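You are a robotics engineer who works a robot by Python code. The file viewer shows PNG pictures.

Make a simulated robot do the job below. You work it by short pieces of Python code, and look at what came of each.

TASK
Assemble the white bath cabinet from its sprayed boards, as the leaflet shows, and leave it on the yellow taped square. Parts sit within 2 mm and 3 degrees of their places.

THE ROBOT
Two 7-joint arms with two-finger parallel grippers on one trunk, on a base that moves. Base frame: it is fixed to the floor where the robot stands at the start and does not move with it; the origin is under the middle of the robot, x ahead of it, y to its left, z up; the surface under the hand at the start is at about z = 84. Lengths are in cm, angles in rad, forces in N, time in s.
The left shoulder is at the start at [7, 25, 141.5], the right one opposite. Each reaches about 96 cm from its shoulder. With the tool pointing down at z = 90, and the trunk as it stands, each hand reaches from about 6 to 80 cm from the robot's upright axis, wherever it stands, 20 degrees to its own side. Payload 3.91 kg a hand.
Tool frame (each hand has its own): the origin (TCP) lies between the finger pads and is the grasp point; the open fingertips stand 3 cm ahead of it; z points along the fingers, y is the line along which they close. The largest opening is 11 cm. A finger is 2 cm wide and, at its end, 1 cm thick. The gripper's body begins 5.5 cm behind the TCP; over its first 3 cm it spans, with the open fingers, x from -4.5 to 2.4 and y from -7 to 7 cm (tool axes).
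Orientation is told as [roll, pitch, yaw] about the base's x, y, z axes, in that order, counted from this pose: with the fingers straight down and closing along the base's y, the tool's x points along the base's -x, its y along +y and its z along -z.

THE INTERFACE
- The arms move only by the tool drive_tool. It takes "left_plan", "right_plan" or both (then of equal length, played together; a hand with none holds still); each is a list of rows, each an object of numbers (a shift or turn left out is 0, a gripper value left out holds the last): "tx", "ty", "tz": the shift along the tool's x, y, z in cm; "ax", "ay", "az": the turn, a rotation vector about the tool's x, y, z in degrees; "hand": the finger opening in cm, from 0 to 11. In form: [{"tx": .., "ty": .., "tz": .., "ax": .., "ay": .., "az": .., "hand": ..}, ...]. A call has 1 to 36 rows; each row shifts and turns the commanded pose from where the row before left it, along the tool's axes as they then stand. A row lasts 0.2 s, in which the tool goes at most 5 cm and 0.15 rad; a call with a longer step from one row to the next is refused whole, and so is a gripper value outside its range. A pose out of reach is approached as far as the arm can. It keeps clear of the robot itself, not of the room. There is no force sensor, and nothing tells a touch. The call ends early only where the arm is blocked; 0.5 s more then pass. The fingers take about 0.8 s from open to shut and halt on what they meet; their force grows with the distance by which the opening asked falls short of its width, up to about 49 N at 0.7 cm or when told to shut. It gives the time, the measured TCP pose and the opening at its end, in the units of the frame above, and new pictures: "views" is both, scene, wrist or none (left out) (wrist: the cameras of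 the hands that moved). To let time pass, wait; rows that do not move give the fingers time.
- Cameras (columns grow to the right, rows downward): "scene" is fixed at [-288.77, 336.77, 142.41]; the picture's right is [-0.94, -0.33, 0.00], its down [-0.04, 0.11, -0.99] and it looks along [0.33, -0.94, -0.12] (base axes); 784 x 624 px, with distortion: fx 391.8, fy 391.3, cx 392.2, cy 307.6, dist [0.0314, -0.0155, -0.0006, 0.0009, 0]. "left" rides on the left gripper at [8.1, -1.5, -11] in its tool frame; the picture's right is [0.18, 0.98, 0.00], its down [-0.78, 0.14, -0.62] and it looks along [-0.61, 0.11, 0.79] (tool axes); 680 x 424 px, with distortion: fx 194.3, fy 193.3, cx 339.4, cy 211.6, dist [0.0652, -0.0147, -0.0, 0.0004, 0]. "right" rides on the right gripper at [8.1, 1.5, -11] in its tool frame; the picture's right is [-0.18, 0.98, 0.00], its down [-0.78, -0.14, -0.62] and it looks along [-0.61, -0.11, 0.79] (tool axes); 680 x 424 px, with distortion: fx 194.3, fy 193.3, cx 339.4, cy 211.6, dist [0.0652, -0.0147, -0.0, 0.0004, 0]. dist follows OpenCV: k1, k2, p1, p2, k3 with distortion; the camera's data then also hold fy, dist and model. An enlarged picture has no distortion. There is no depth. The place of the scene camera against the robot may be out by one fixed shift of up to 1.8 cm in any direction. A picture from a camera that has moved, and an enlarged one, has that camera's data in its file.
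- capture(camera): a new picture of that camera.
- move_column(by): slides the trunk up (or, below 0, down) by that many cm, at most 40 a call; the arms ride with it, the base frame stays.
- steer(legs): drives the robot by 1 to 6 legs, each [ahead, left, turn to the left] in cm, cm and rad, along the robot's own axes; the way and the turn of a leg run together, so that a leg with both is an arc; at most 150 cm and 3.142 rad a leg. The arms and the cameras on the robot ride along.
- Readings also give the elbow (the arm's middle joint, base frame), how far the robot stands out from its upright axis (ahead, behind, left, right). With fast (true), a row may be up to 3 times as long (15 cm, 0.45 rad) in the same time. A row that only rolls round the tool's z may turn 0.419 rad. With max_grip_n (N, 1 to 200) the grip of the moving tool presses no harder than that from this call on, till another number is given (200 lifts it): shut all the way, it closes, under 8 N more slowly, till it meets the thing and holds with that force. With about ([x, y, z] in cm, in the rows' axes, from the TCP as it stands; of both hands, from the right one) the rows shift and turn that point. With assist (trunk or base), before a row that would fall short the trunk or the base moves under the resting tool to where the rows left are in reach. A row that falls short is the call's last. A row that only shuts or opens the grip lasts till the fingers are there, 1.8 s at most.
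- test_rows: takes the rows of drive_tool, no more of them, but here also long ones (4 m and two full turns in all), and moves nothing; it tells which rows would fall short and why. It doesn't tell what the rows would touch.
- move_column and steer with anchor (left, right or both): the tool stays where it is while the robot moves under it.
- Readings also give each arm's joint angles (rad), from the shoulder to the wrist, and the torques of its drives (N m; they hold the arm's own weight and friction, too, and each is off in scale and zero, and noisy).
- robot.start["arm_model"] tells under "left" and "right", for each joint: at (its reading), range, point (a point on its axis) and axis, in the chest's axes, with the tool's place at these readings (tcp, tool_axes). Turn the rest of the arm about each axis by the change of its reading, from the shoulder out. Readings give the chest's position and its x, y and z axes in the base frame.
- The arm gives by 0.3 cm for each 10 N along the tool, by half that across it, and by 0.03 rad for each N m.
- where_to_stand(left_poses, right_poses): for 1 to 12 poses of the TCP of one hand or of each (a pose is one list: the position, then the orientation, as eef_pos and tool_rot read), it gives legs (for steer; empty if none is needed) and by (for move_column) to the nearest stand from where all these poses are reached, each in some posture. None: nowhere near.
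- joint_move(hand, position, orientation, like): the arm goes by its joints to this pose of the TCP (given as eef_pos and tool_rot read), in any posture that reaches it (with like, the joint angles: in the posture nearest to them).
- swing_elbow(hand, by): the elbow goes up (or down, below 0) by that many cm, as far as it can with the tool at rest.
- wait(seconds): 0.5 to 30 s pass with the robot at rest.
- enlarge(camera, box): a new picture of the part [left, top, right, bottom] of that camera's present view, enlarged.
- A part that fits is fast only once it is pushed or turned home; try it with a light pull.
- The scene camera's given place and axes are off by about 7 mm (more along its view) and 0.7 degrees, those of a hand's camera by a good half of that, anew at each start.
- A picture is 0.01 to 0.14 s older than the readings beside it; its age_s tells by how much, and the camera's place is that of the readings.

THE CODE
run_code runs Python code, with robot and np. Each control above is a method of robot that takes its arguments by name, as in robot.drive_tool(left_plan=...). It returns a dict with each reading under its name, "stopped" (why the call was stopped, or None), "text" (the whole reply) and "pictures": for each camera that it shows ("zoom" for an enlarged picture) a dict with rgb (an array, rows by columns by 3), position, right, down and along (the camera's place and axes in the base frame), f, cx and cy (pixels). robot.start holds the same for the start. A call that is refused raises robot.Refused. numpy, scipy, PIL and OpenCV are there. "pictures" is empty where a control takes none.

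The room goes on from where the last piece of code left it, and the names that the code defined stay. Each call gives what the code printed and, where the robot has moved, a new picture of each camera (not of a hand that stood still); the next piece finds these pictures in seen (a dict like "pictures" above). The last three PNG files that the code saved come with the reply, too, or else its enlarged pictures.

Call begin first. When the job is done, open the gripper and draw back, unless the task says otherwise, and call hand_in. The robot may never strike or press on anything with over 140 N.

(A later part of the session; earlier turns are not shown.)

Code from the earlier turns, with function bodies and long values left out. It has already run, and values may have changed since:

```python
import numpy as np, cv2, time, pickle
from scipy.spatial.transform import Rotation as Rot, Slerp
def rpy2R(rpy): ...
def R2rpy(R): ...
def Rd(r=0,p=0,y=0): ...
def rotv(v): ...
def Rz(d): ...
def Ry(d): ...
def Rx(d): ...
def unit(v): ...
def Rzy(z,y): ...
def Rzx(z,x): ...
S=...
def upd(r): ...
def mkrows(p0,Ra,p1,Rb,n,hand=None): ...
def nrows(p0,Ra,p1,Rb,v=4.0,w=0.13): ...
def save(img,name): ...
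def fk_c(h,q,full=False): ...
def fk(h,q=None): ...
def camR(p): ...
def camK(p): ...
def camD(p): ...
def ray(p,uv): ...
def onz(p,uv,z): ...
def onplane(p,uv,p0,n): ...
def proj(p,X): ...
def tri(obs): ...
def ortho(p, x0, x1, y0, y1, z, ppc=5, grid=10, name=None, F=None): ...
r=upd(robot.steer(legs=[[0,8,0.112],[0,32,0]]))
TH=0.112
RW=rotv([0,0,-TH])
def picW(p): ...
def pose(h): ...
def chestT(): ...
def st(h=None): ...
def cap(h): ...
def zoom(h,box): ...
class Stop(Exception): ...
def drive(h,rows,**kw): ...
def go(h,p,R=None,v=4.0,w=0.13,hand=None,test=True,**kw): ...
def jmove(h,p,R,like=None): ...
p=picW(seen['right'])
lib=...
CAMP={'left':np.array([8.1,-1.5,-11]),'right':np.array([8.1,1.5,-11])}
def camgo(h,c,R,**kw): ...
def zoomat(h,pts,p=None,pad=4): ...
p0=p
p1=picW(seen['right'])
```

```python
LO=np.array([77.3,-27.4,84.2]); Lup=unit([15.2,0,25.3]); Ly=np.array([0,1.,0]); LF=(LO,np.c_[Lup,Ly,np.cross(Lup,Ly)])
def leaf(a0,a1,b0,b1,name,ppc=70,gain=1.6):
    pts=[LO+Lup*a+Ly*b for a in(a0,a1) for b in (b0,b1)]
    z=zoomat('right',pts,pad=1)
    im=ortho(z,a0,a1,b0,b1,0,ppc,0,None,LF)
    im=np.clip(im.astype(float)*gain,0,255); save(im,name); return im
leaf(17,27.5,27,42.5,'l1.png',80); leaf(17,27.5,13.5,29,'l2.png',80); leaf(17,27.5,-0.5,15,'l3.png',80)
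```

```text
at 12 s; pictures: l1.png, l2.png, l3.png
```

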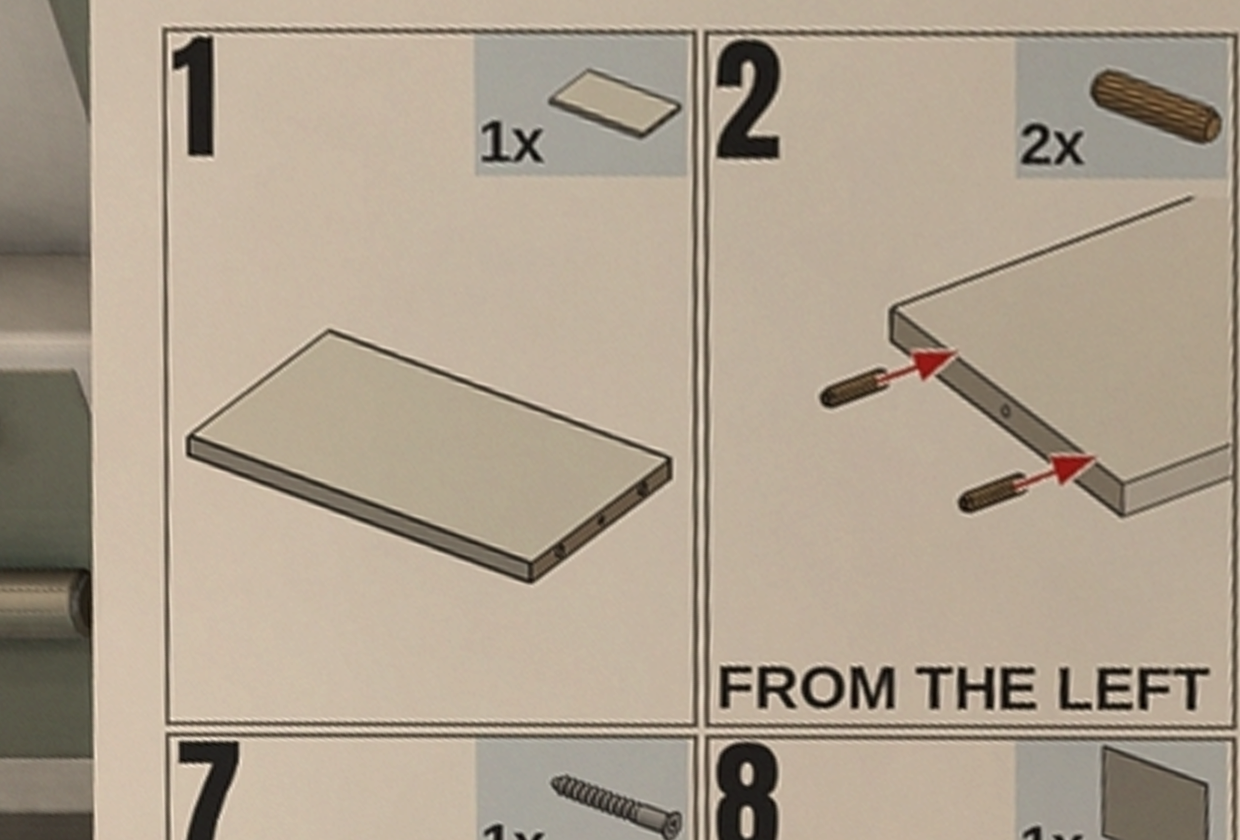

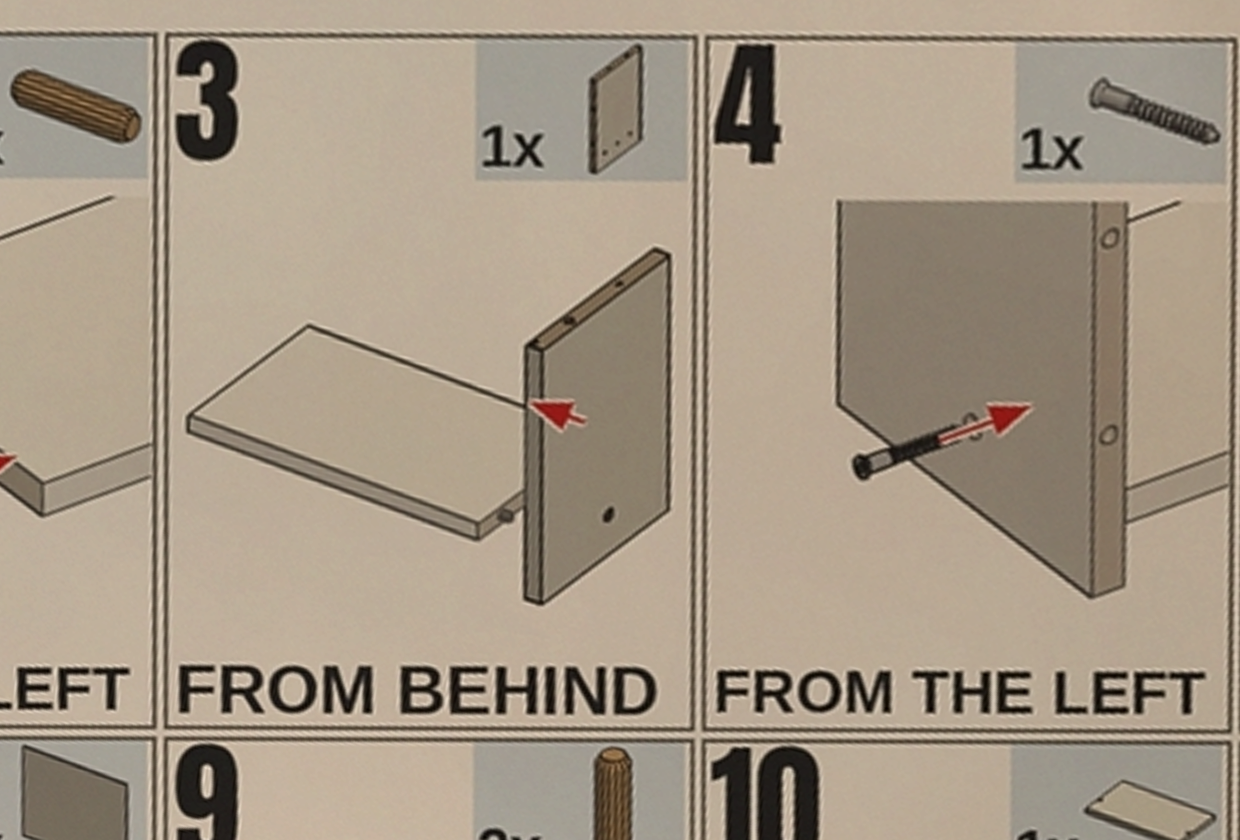

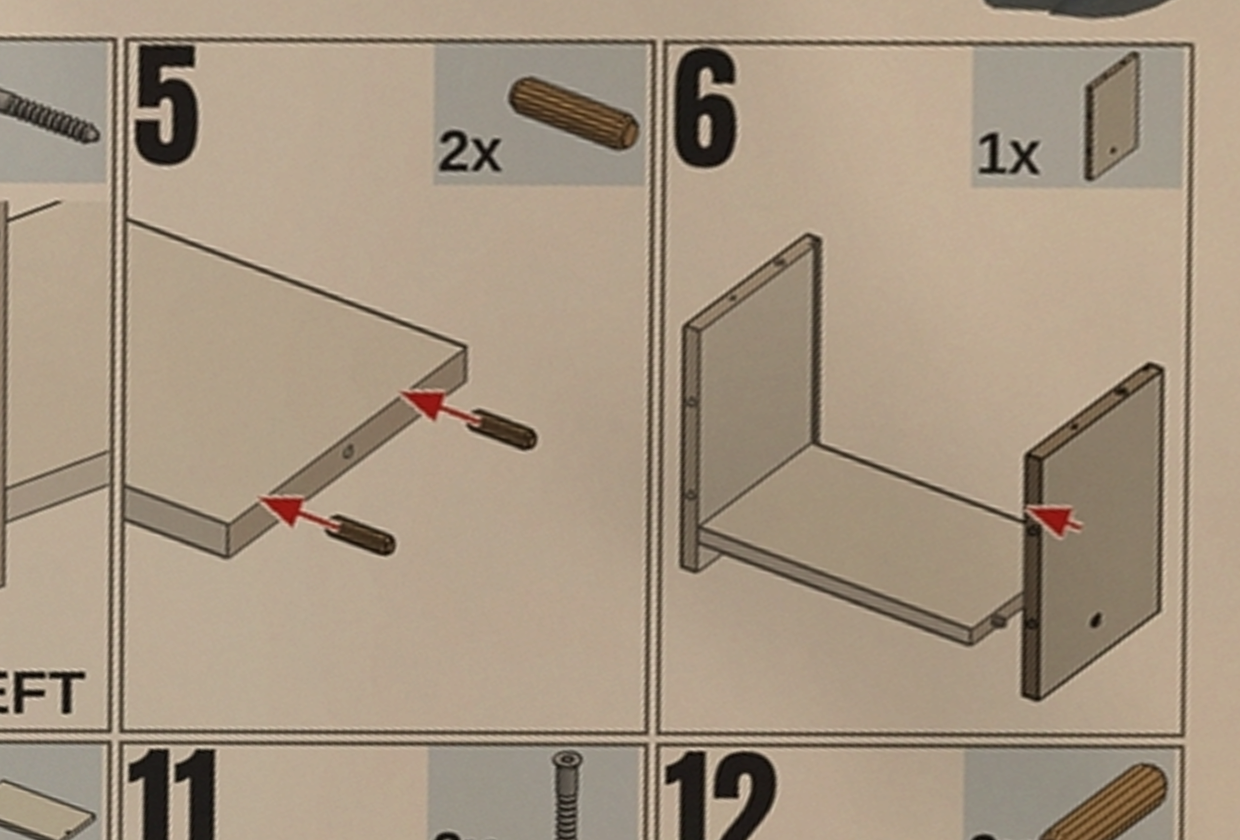

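```python
leaf(9,18.7,27.5,42,'l1.png',85); leaf(9,18.7,13.8,28.3,'l2.png',85); leaf(9,18.7,0,14.5,'l3.png',85)
```

```text
at 12 s; pictures: l1.png, l2.png, l3.png
```

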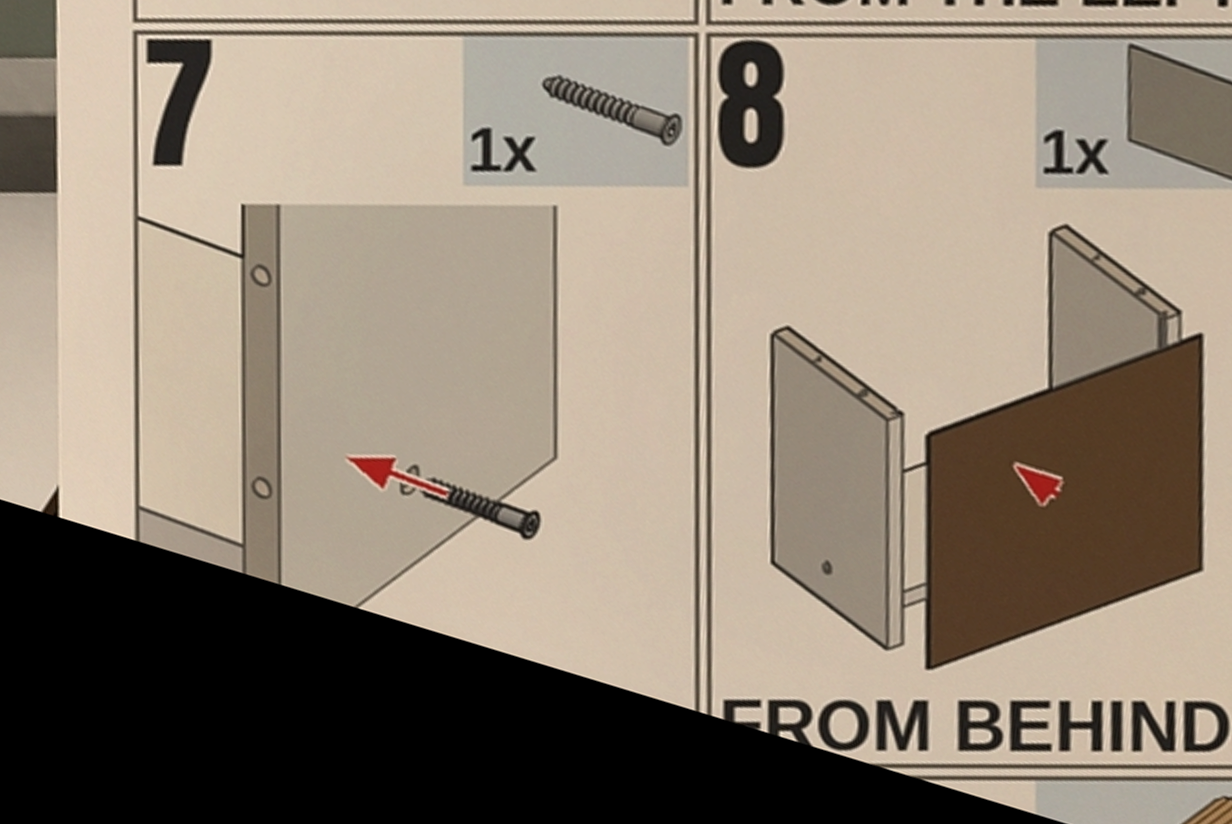

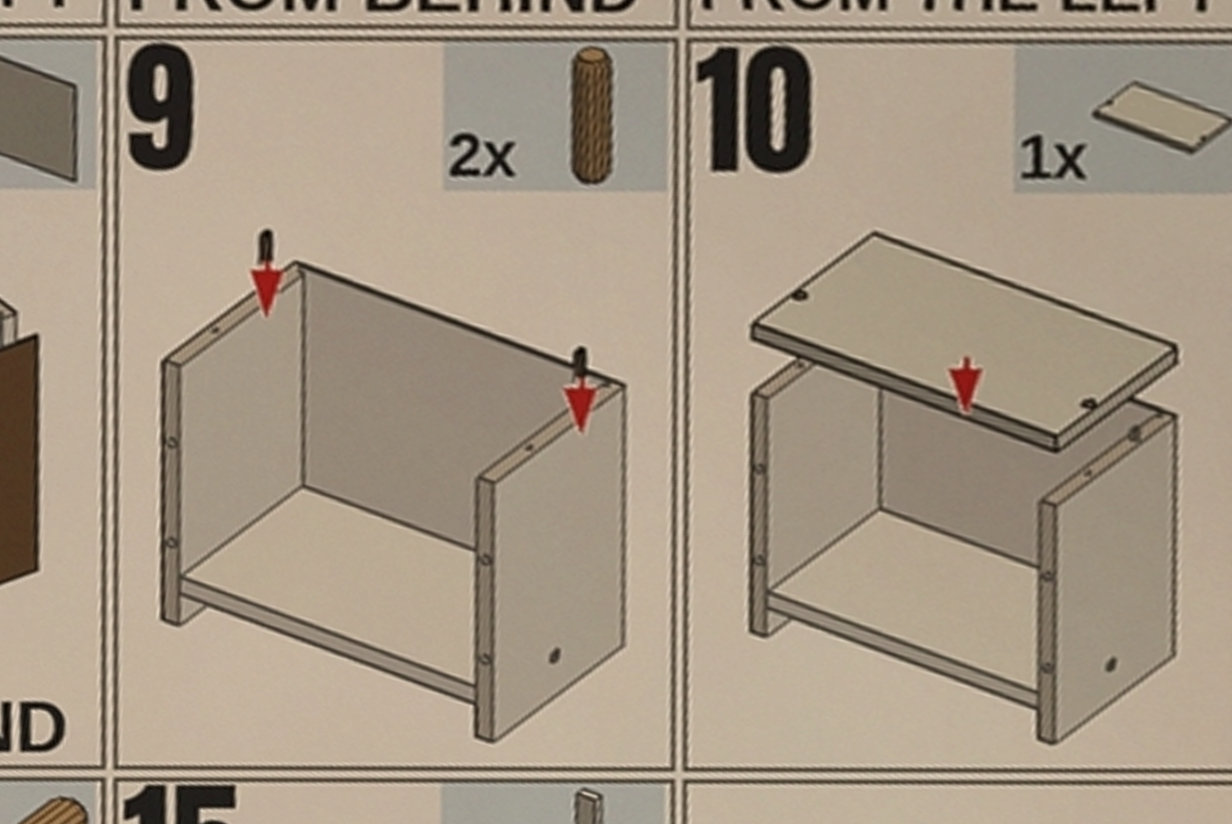

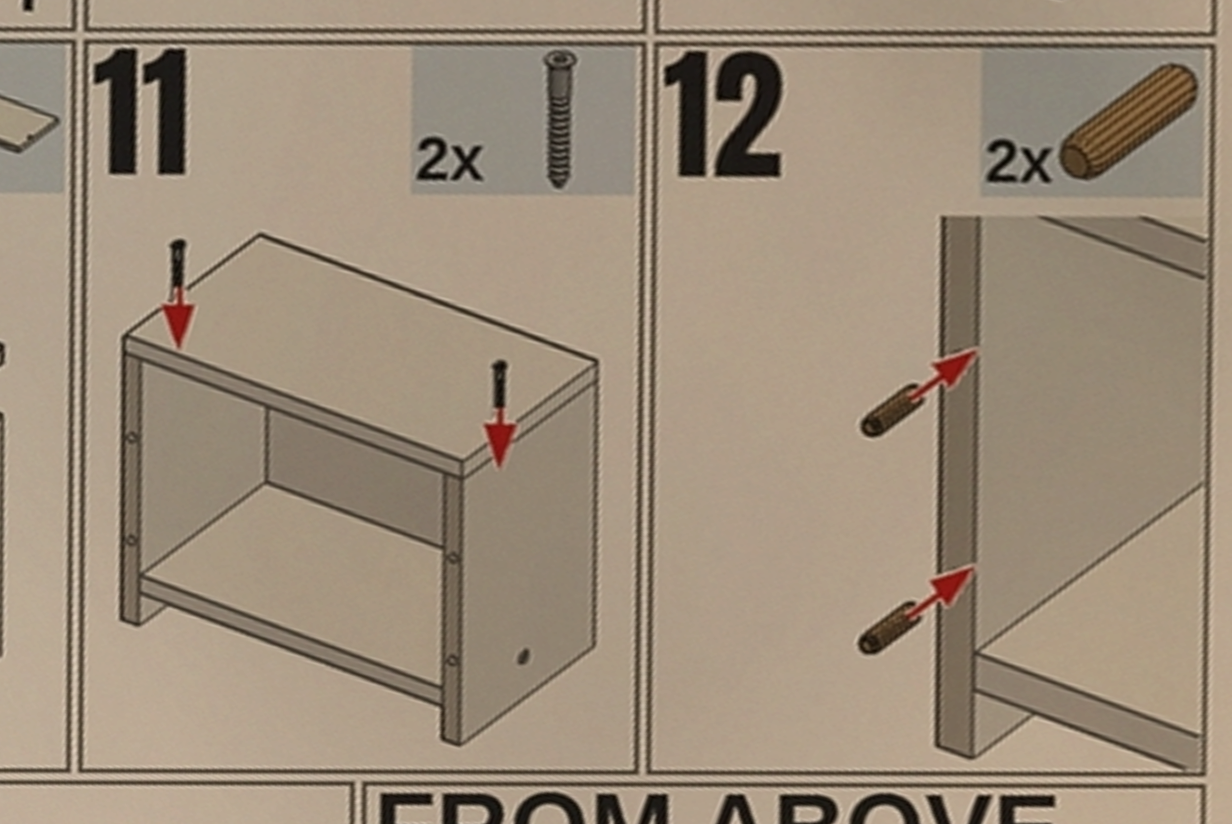

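```python
camgo('right',[60,-6,117],Rd(0,-20,-6)); st('right')
leaf(0,9.9,25,42,'l1.png',75); leaf(0,9.9,8.5,25.5,'l2.png',75); leaf(0,9.9,0,12,'l3.png',85)
```

```text
right pos [ 71.32  -8.64 109.3 ] rpy [ -0.1 -20.2  -5.9] open 11.0 q [ 0.69  0.71 -0.36  1.34  0.73 -1.49  0.21] elb [ 28. -10. 119.]
chest [  1.1  40.  141.4] head -0.3 t 13.2 stopped None
at 13 s; pictures: scene, right, l1.png, l2.png, l3.png
```

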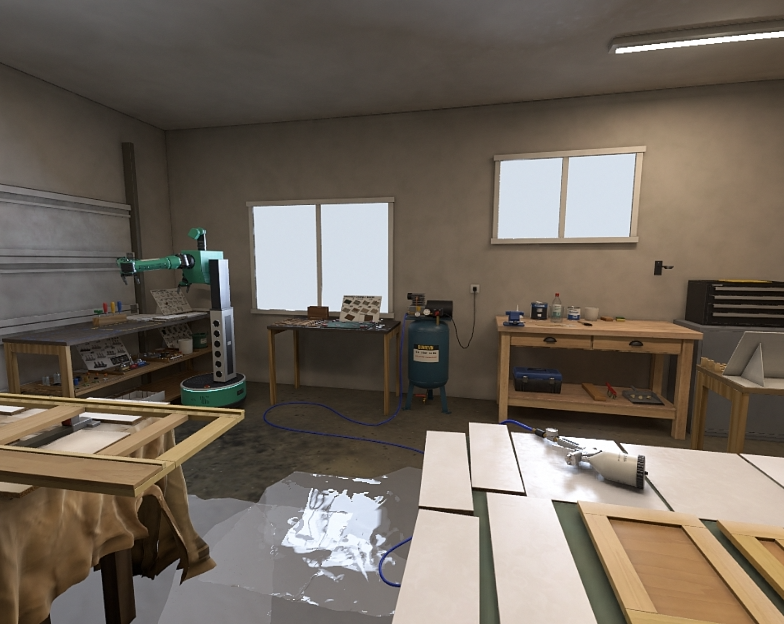

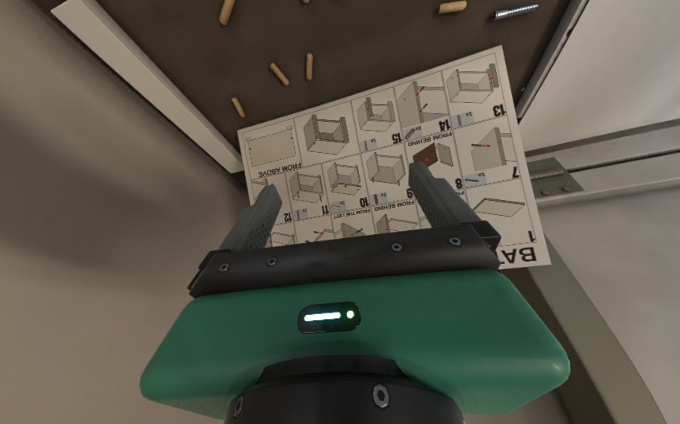

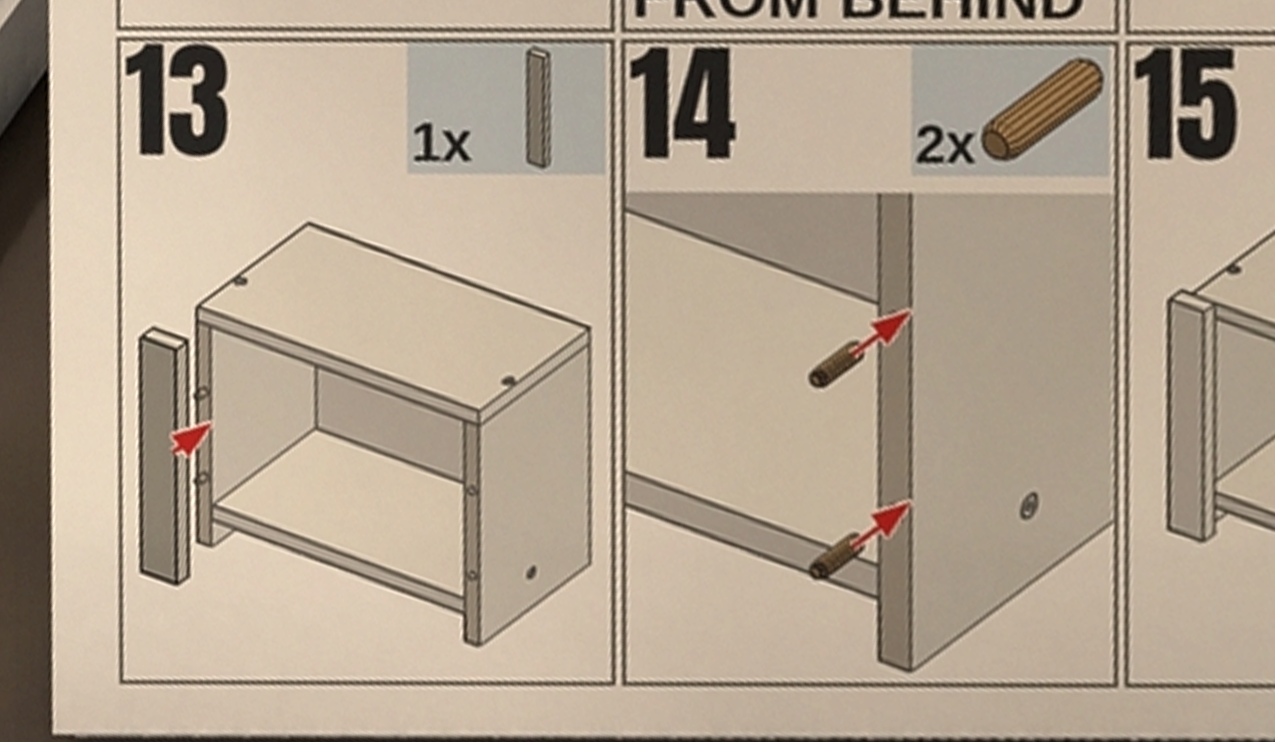

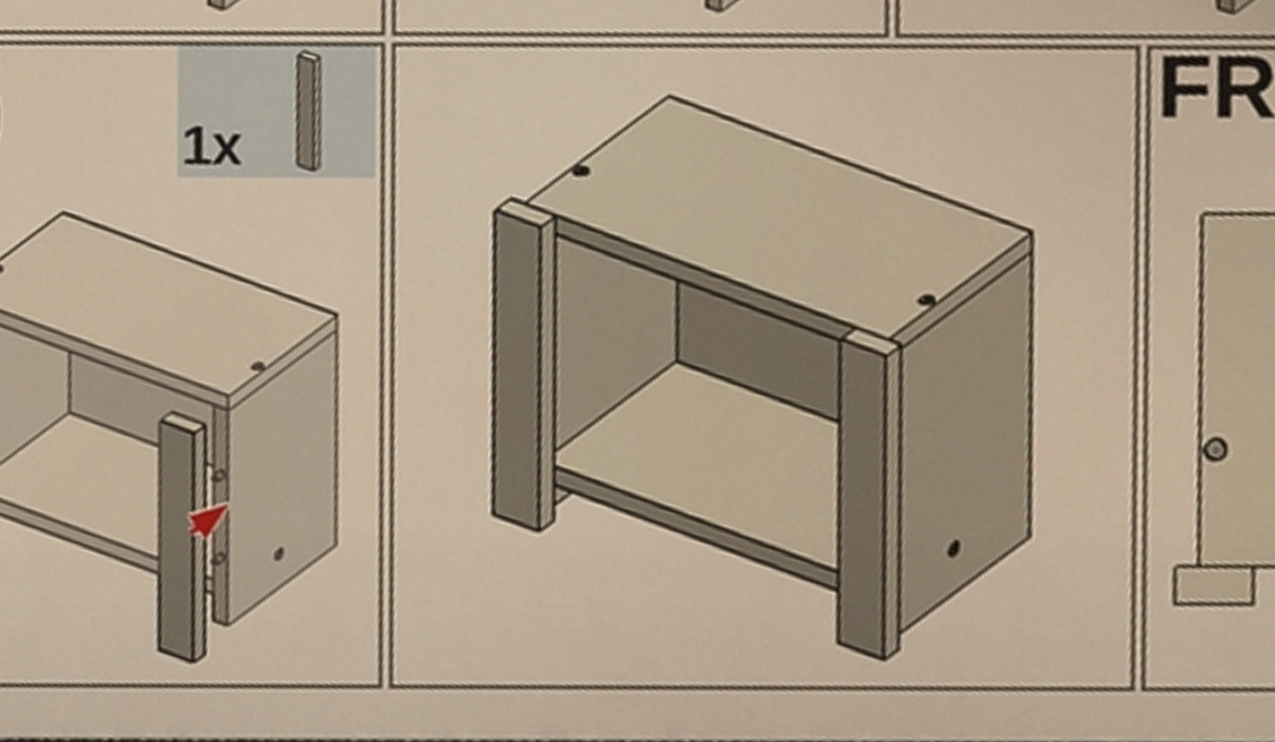

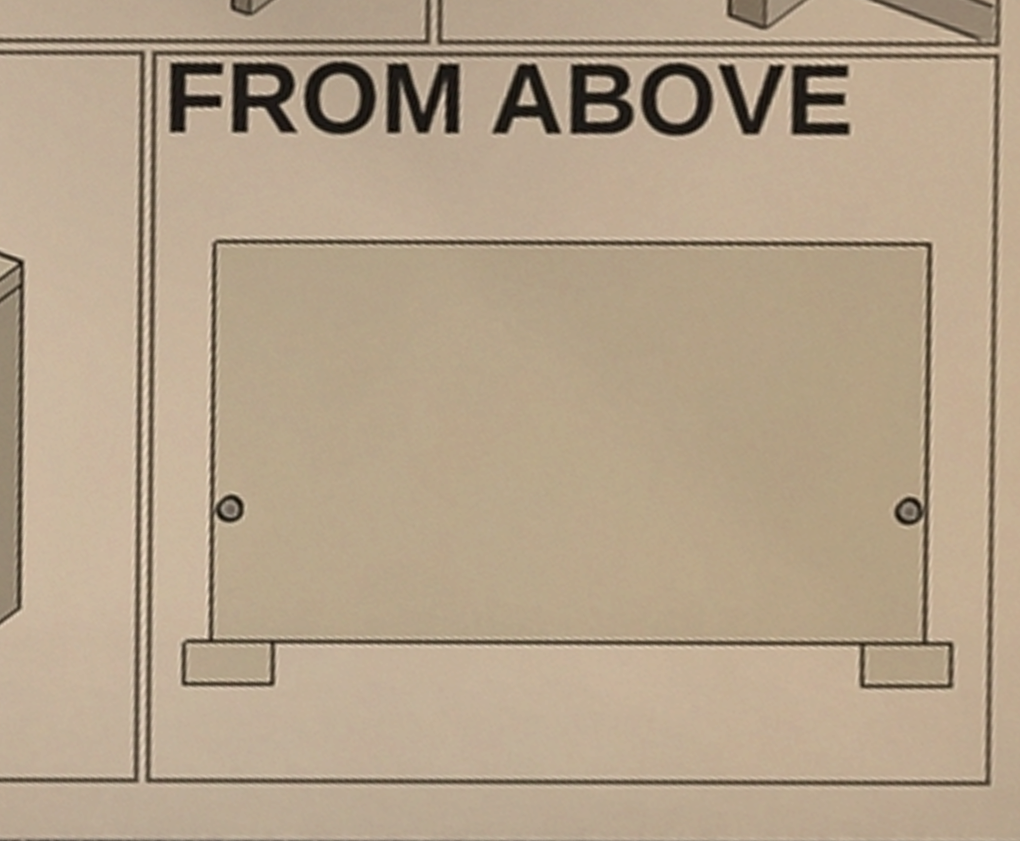

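```python
camgo('right',[62,-6,122],Rd(0,10,0)); st('right')
pA=cap('right')
def mosaic(h,x0,x1,y0,y1,z,ppc,name=None,nx=2,ny=2,grid=10,gain=1.3):
    p=cap(h); out=ortho(p,x0,x1,y0,y1,z,ppc,0); zs=[]
    xs=np.linspace(x0,x1,nx+1); ys=np.linspace(y0,y1,ny+1)
    for i in range(nx):
        for j in range(ny):
            pts=[[a,b,z] for a in xs[i:i+2] for b in ys[j:j+2]]
            try: zz=zoomat(h,pts,p)
            except Exception as e: print(e); continue
            zs.append(zz)
            im=ortho(zz,x0,x1,y0,y1,z,ppc,0)
            r0=int((x1-xs[i+1])*ppc); r1=int((x1-xs[i])*ppc); c0=int((y1-ys[j+1])*ppc); c1=int((y1-ys[j])*ppc)
            sub=im[r0:r1,c0:c1]; m=sub.sum(2)>0; out[r0:r1,c0:c1][m]=sub[m]
    out=np.clip(out*gain,0,255).astype(np.uint8)
    if grid:
        for x in np.arange(np.ceil(x0/grid)*grid,x1,grid):
            for y in np.arange(np.ceil(y0/grid)*grid,y1,grid):
                r=int((x1-x)*ppc);c=int((y1-y)*ppc); cv2.drawMarker(out,(c,r),(0,255,255),0,7,1)
                cv2.putText(out,'%g'%x,(2,r-2),0,.45,(255,255,0),1); cv2.putText(out,'%g'%y,(c+2,12),0,.45,(255,255,0),1)
    if name: save(out,name)
    return zs
zsA=mosaic('right',36,82,-38,28,84,18,'m.png',2,3,5)
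```

```text
right pos [ 67.78  -7.59 109.84] rpy [ 0.1 10.1 -0.4] open 11.0 q [ 0.91  0.63 -0.51  1.06  0.81 -1.95  0.06] elb [ 34.  -8. 123.]
chest [  1.2  40.  141.4] head -0.3 t 15.2 stopped None
at 15 s; pictures: scene, right, m.png
```

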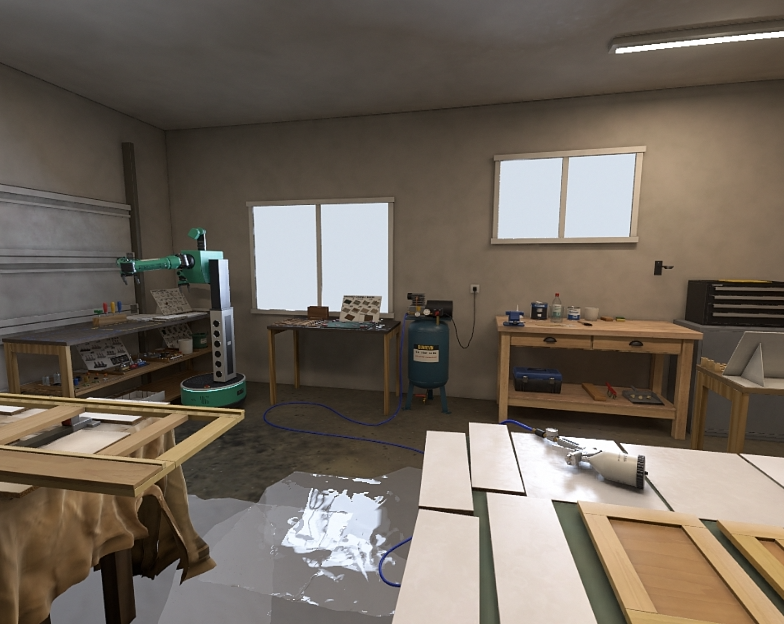

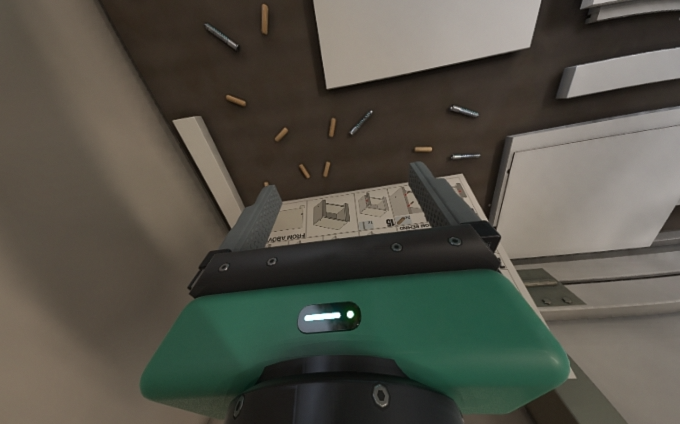

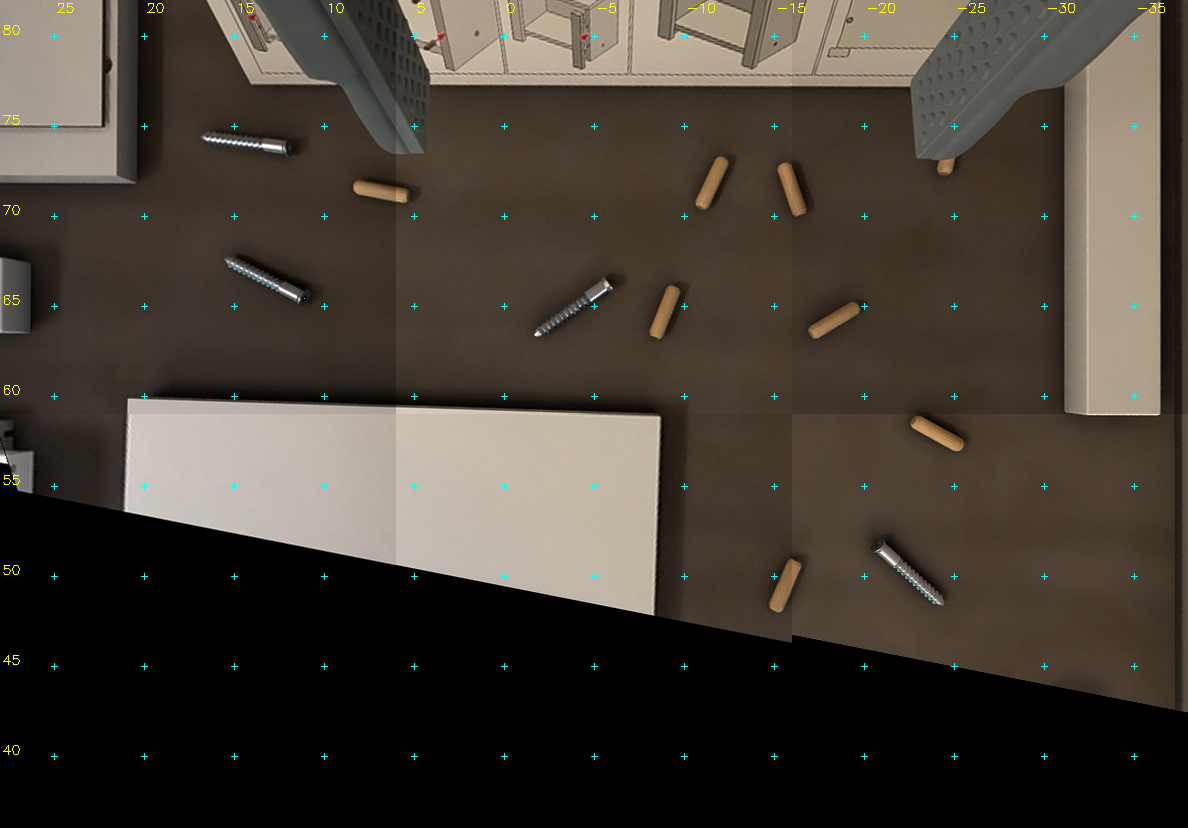

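```python
camgo('right',[52,28,124],Rd(0,0,0)); st('right')
pB=cap('right')
zsB=mosaic('right',44,98,8,68,84,18,'m.png',2,2,5)
```

```text
right pos [ 59.96  26.67 112.9 ] rpy [-0.2  0.2  0.5] open 11.0 q [ 1.04  0.51 -1.09  1.69  1.13 -1.81  1.  ] elb [ 39.  -3. 124.]
chest [  1.   40.2 141.5] head -0.3 t 18.1 stopped None
at 18 s; pictures: scene, right, m.png
```

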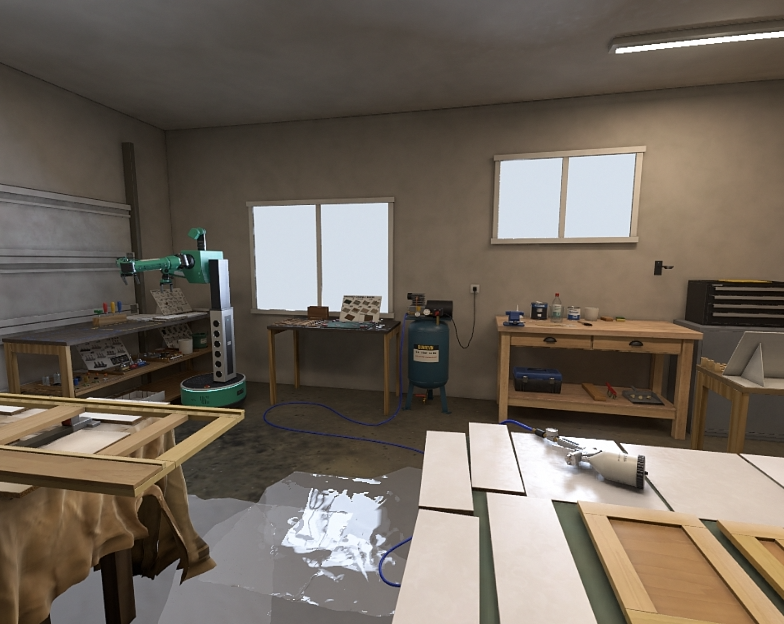

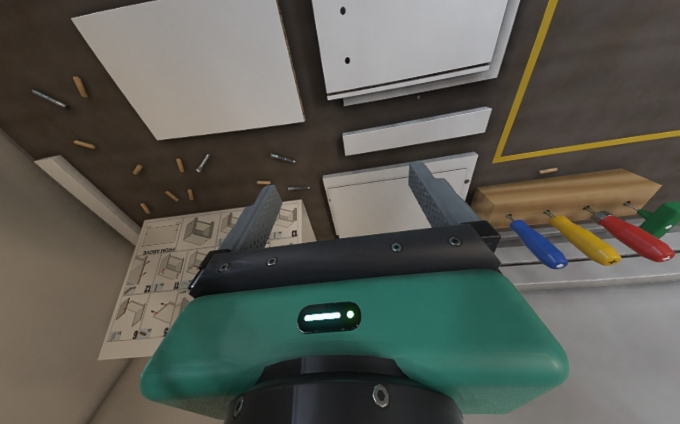

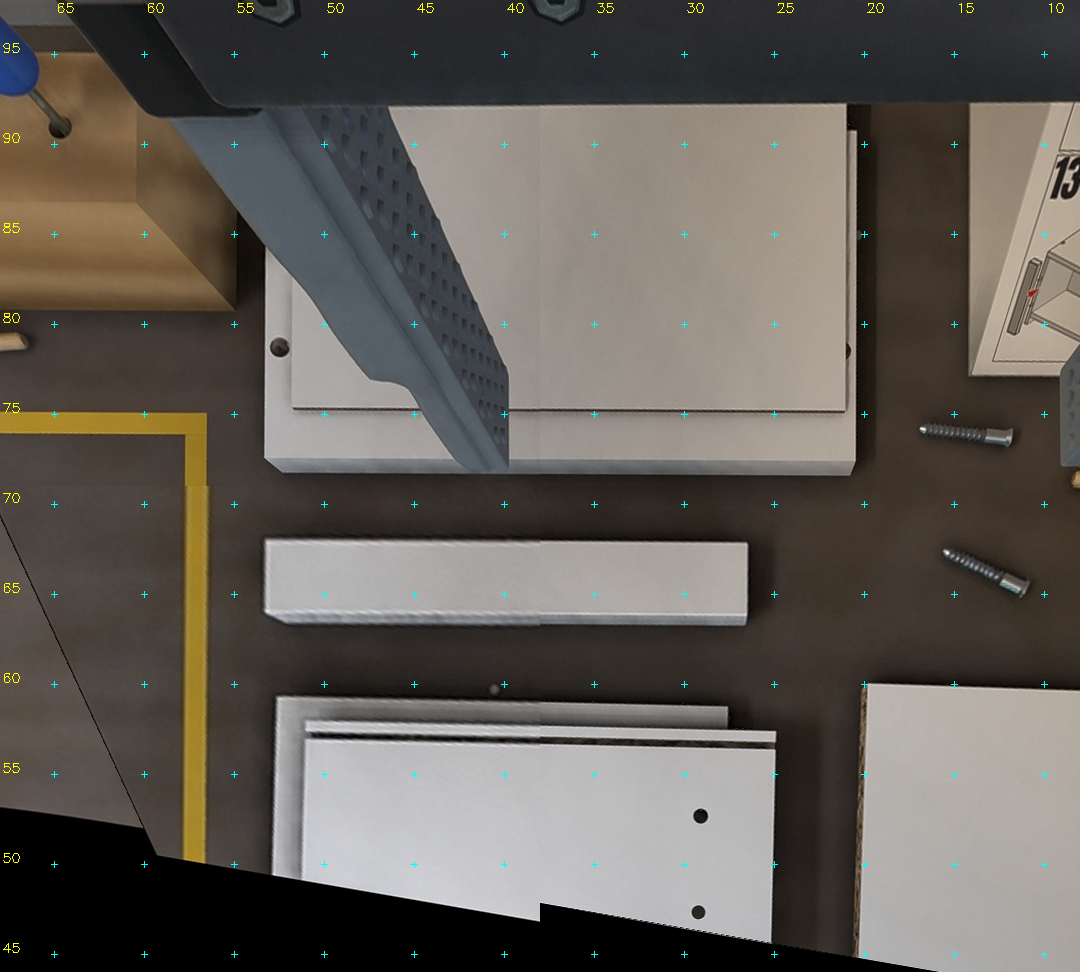

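```python
t0=time.time()
p=cap('right')
z=zoom('right',[460,150,680,290]); save(np.clip(z['rgb'][::-1,::-1]*1.3,0,255),'a.png')
print(time.time()-t0)
camgo('left',[58,72,112],Rd(0,-30,5)); st('left')
z=zoomat('left',[[80,55,84],[88,55,104],[80,92,84],[88,92,104]]); save(np.clip(z['rgb'][::-1,::-1]*1.3,0,255),'b.png')
print(time.time()-t0)
```

```text
1.7388908863067627
left pos [ 70.32  74.7  106.46] rpy [ -0.1 -30.    5. ] open 11.01 q [ 1.07  0.91 -1.32  1.61  0.85 -1.06  0.9 ] elb [ 31.  96. 129.]
chest [  1.1  40.1 141.5] head -0.3 t 20.8 stopped None
5.626016616821289
at 21 s; pictures: scene, left, a.png, b.png
```

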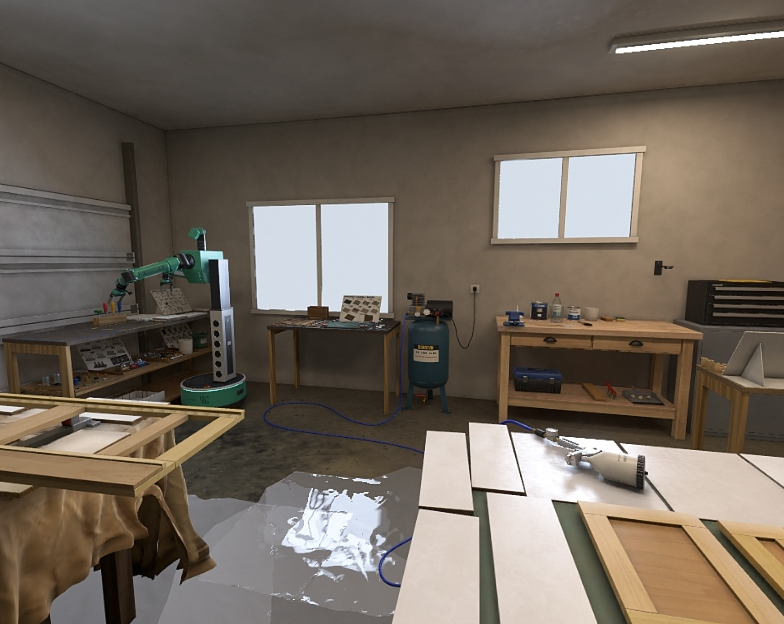

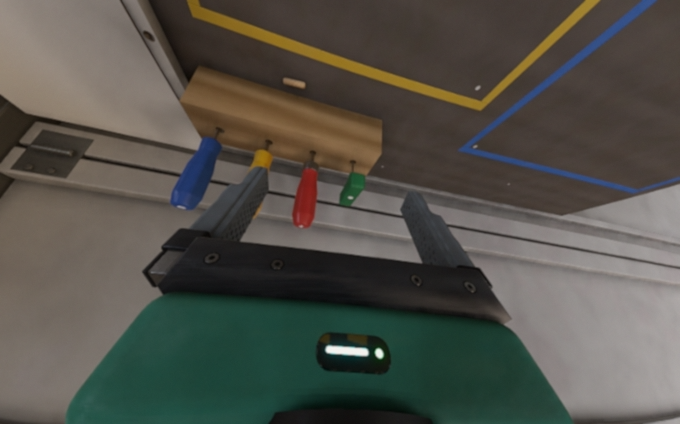

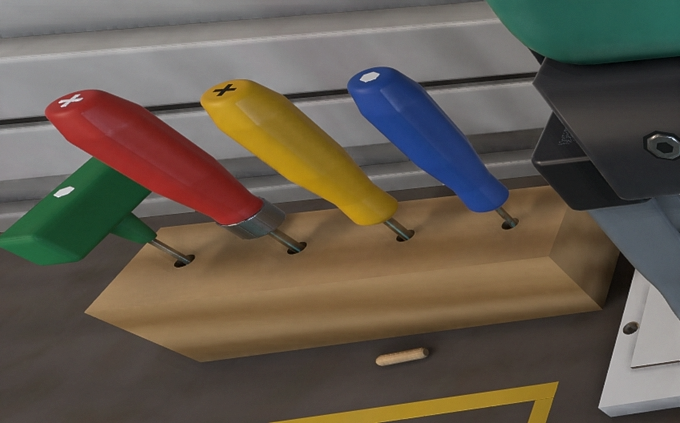

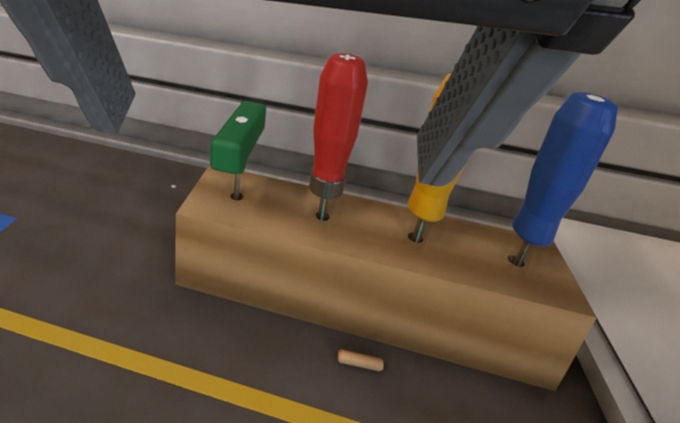

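```python
camgo('left',[50,76,108],Rd(0,0,-45))
camgo('left',[50,76,106],Rd(0,-30,-95)); st('left')
z=zoomat('left',[[37,54,84],[61,54,84],[37,25,88],[61,25,88]]); save(np.clip(z['rgb'][::-1,::-1]*1.1,0,255),'a.png')
camgo('right',[40,32,120],Rd(0,0,0)); st('right')
zsC=mosaic('right',34,70,12,60,87.6,22,'m.png',2,2,5,gain=1.1)
```

```text
left pos [ 50.56  63.46 100.66] rpy [  0.5 -29.8 -95.1] open 11.01 q [ 0.98  1.03 -1.47  1.84  1.61 -0.93 -1.01] elb [ 26.  98. 130.]
chest [  1.1  40.2 141.3] head -0.3 t 25.0 stopped None
right pos [ 47.89  30.59 108.75] rpy [ 0.2 -0.3 -0.2] open 11.0 q [ 0.95  0.55 -1.23  2.    1.08 -1.76  1.31] elb [ 36.  -4. 122.]
chest [  1.   40.2 141.4] head -0.3 t 26.3 stopped None
at 26 s; pictures: scene, right, left, a.png, m.png
```

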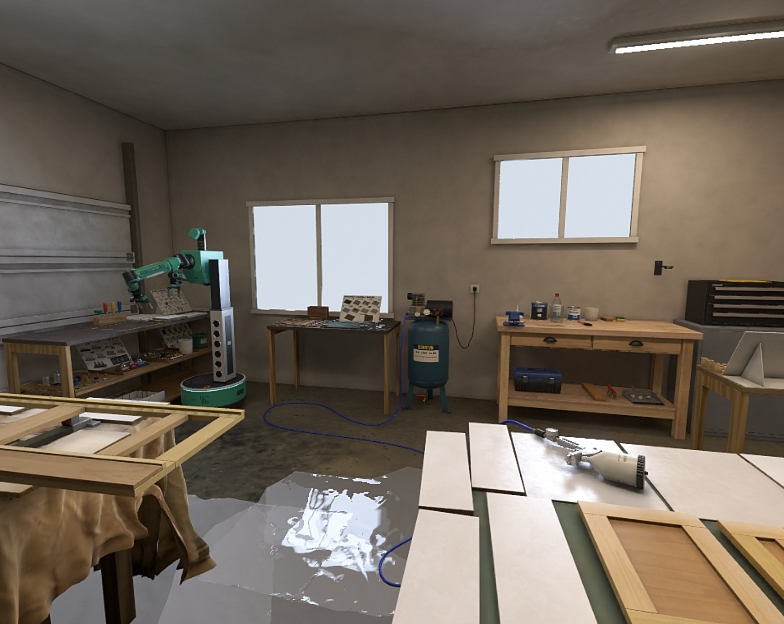

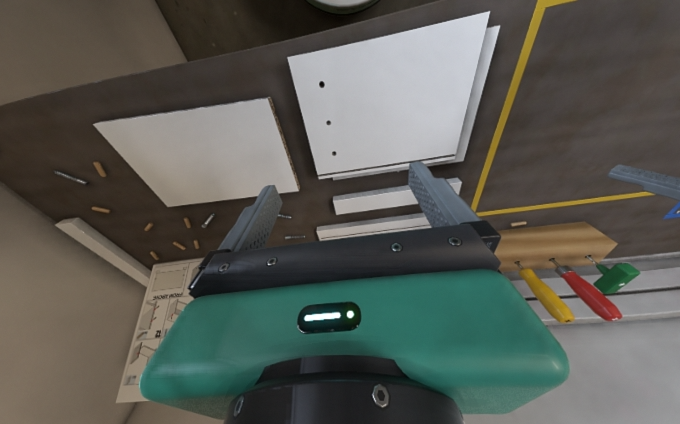

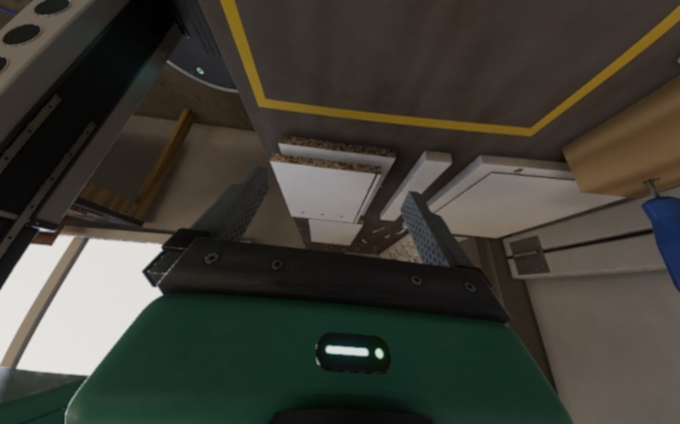

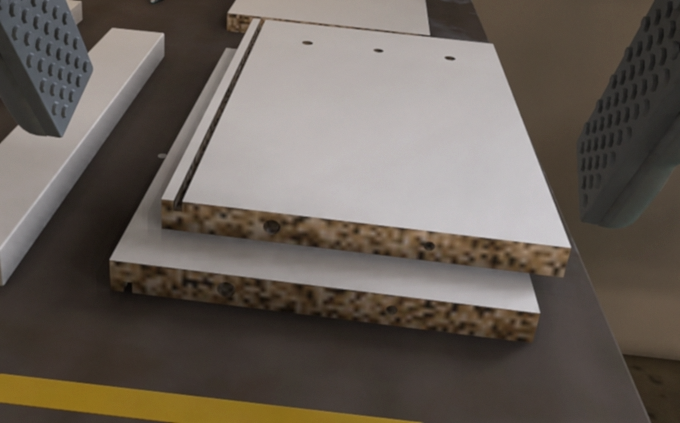

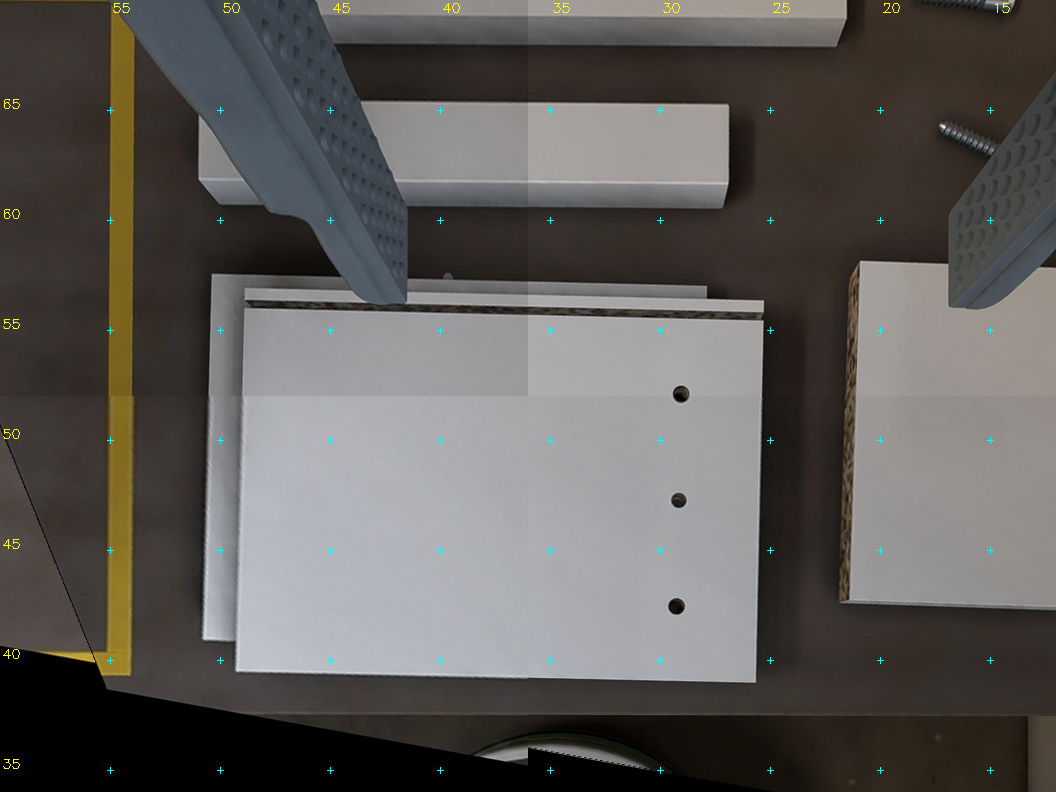

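```python
lib = r'''
if 'CMD' not in globals(): CMD={}; LOG=[]
def sync(h): CMD[h]=pose(h)
def applyrows(P,rows):
    p,R=P[0].copy(),P[1].copy()
    for r in rows:
        p=p+R@np.array([r.get('tx',0),r.get('ty',0),r.get('tz',0)],float); R=R@rotv(np.radians([r.get('ax',0),r.get('ay',0),r.get('az',0)]))
    return p,R
def rerr(Ra,Rb): return Rot.from_matrix(Ra@Rb.T).as_rotvec()
def drive2(plans,**kw):
    r=upd(robot.drive_tool(**{h+'_plan':rows for h,rows in plans.items()},**kw))
    if r['stopped']:
        for h in plans: sync(h)
        print('STOPPED',r['stopped']); st(); raise Stop(r['stopped'])
    for h,rows in plans.items():
        CMD[h]=applyrows(CMD[h],rows)
        LOG.append(dict(h=h,cmd=CMD[h],meas=pose(h),q=np.array(S[h+'_joint angles']),tau=np.array(S[h+'_joint torques']),chest=chestT(),op=S[h+'_opening'],t=S['clock']))
    return r
def drive(h,rows,**kw): return drive2({h:rows},**kw)
def dev(h):
    p,R=pose(h); return p-CMD[h][0], np.degrees(rerr(R,CMD[h][1]))
def go(h,p,R=None,v=4.0,w=0.13,hand=None,test=True,**kw):
    p0,Ra=CMD[h]
    if R is None: R=Ra
    if p is None: p=p0
    n=nrows(p0,Ra,p,R,v,w); rows=mkrows(p0,Ra,p,R,n,hand)
    if test:
        t=robot.test_rows(**{h+'_plan':rows[:36]})['text']
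        if not t.startswith('every row'): print(t); raise Stop('reach')
    for i in range(0,n,36): r=drive(h,rows[i:i+36],**kw)
    return r
'''
open('lib6.py','w').write(lib); exec(lib)
sync('left'); sync('right')
go('left',[50,95,112],Rd(0,0,-30))
for i in range(8):
    go('right',CMD['right'][0]+np.array([0,(-1)**i*1.0,0]),test=False)
    print(*dev('right'), S['right_joint angles'], S['chest position'])
for i in range(3):
    upd(robot.wait(seconds=0.5)); print(*dev('right'), S['right_joint angles'], S['right_joint torques'])
for i in range(3):
    drive('right',[dict(tx=0)]); print(*dev('right'), S['right_joint angles'], S['right_joint torques'])
```

```text
[0.148 0.141 0.09 ] [-0.     0.     0.172] [0.953, 0.52, -1.227, 1.991, 1.079, -1.775, 1.321] [-3.44, 40.21, 141.26]
[0.069 0.073 0.09 ] [ 0.057 -0.057  0.287] [0.948, 0.546, -1.22, 2.002, 1.082, -1.768, 1.306] [-3.56, 40.13, 141.37]
[0.249 0.049 0.1  ] [-0.057  0.     0.172] [0.951, 0.522, -1.223, 1.991, 1.077, -1.777, 1.318] [-3.58, 40.13, 141.35]
[0.237 0.134 0.12 ] [ 0.057 -0.057  0.229] [0.948, 0.545, -1.218, 2.002, 1.082, -1.77, 1.306] [-3.53, 40.04, 141.28]
[ 0.168 -0.043  0.21 ] [-0.115  0.     0.229] [0.951, 0.522, -1.222, 1.991, 1.077, -1.777, 1.316] [-3.44, 40.06, 141.29]
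[0.132 0.096 0.13 ] [ 0.057 -0.     0.172] [0.946, 0.546, -1.216, 2.005, 1.08, -1.773, 1.306] [-3.52, 40.14, 141.27]
[0.166 0.028 0.2  ] [ 0.057 -0.057  0.058] [0.949, 0.518, -1.22, 1.993, 1.077, -1.78, 1.318] [-3.31, 40.16, 141.21]
[ 0.087 -0.03   0.12 ] [-0.    -0.     0.286] [0.944, 0.546, -1.213, 2.004, 1.08, -1.773, 1.304] [-3.57, 40.01, 141.21]
[ 0.16  -0.008  0.21 ] [-0.115  0.     0.286] [0.944, 0.545, -1.213, 2.004, 1.08, -1.775, 1.304] [18.24, 2.5, 7.61, 4.19, -0.05, 0.2, -0.29]
[0.161 0.002 0.21 ] [-0.057  0.057  0.114] [0.946, 0.545, -1.213, 2.004, 1.08, -1.775, 1.304] [17.99, 2.66, 7.22, 4.36, -0.04, 0.19, -0.33]
[0.161 0.002 0.21 ] [-0.057  0.     0.172] [0.944, 0.545, -1.213, 2.004, 1.08, -1.775, 1.304] [18.24, 2.53, 6.84, 4.21, -0.04, 0.14, -0.3]
[0.161 0.002 0.21 ] [-0.057  0.     0.172] [0.944, 0.545, -1.213, 2.004, 1.08, -1.775, 1.304] [17.97, 2.08, 7.19, 4.31, -0.03, 0.14, -0.31]
[0.161 0.002 0.21 ] [-0.057  0.     0.172] [0.944, 0.545, -1.213, 2.004, 1.08, -1.775, 1.304] [18.26, 2.25, 7.54, 4.06, 0.0, 0.24, -0.26]
[0.161 0.002 0.21 ] [-0.057  0.     0.172] [0.944, 0.545, -1.213, 2.004, 1.08, -1.775, 1.304] [18.67, 2.42, 7.45, 4.18, 0.01, 0.14, -0.22]
at 37 s; pictures: scene, left
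```

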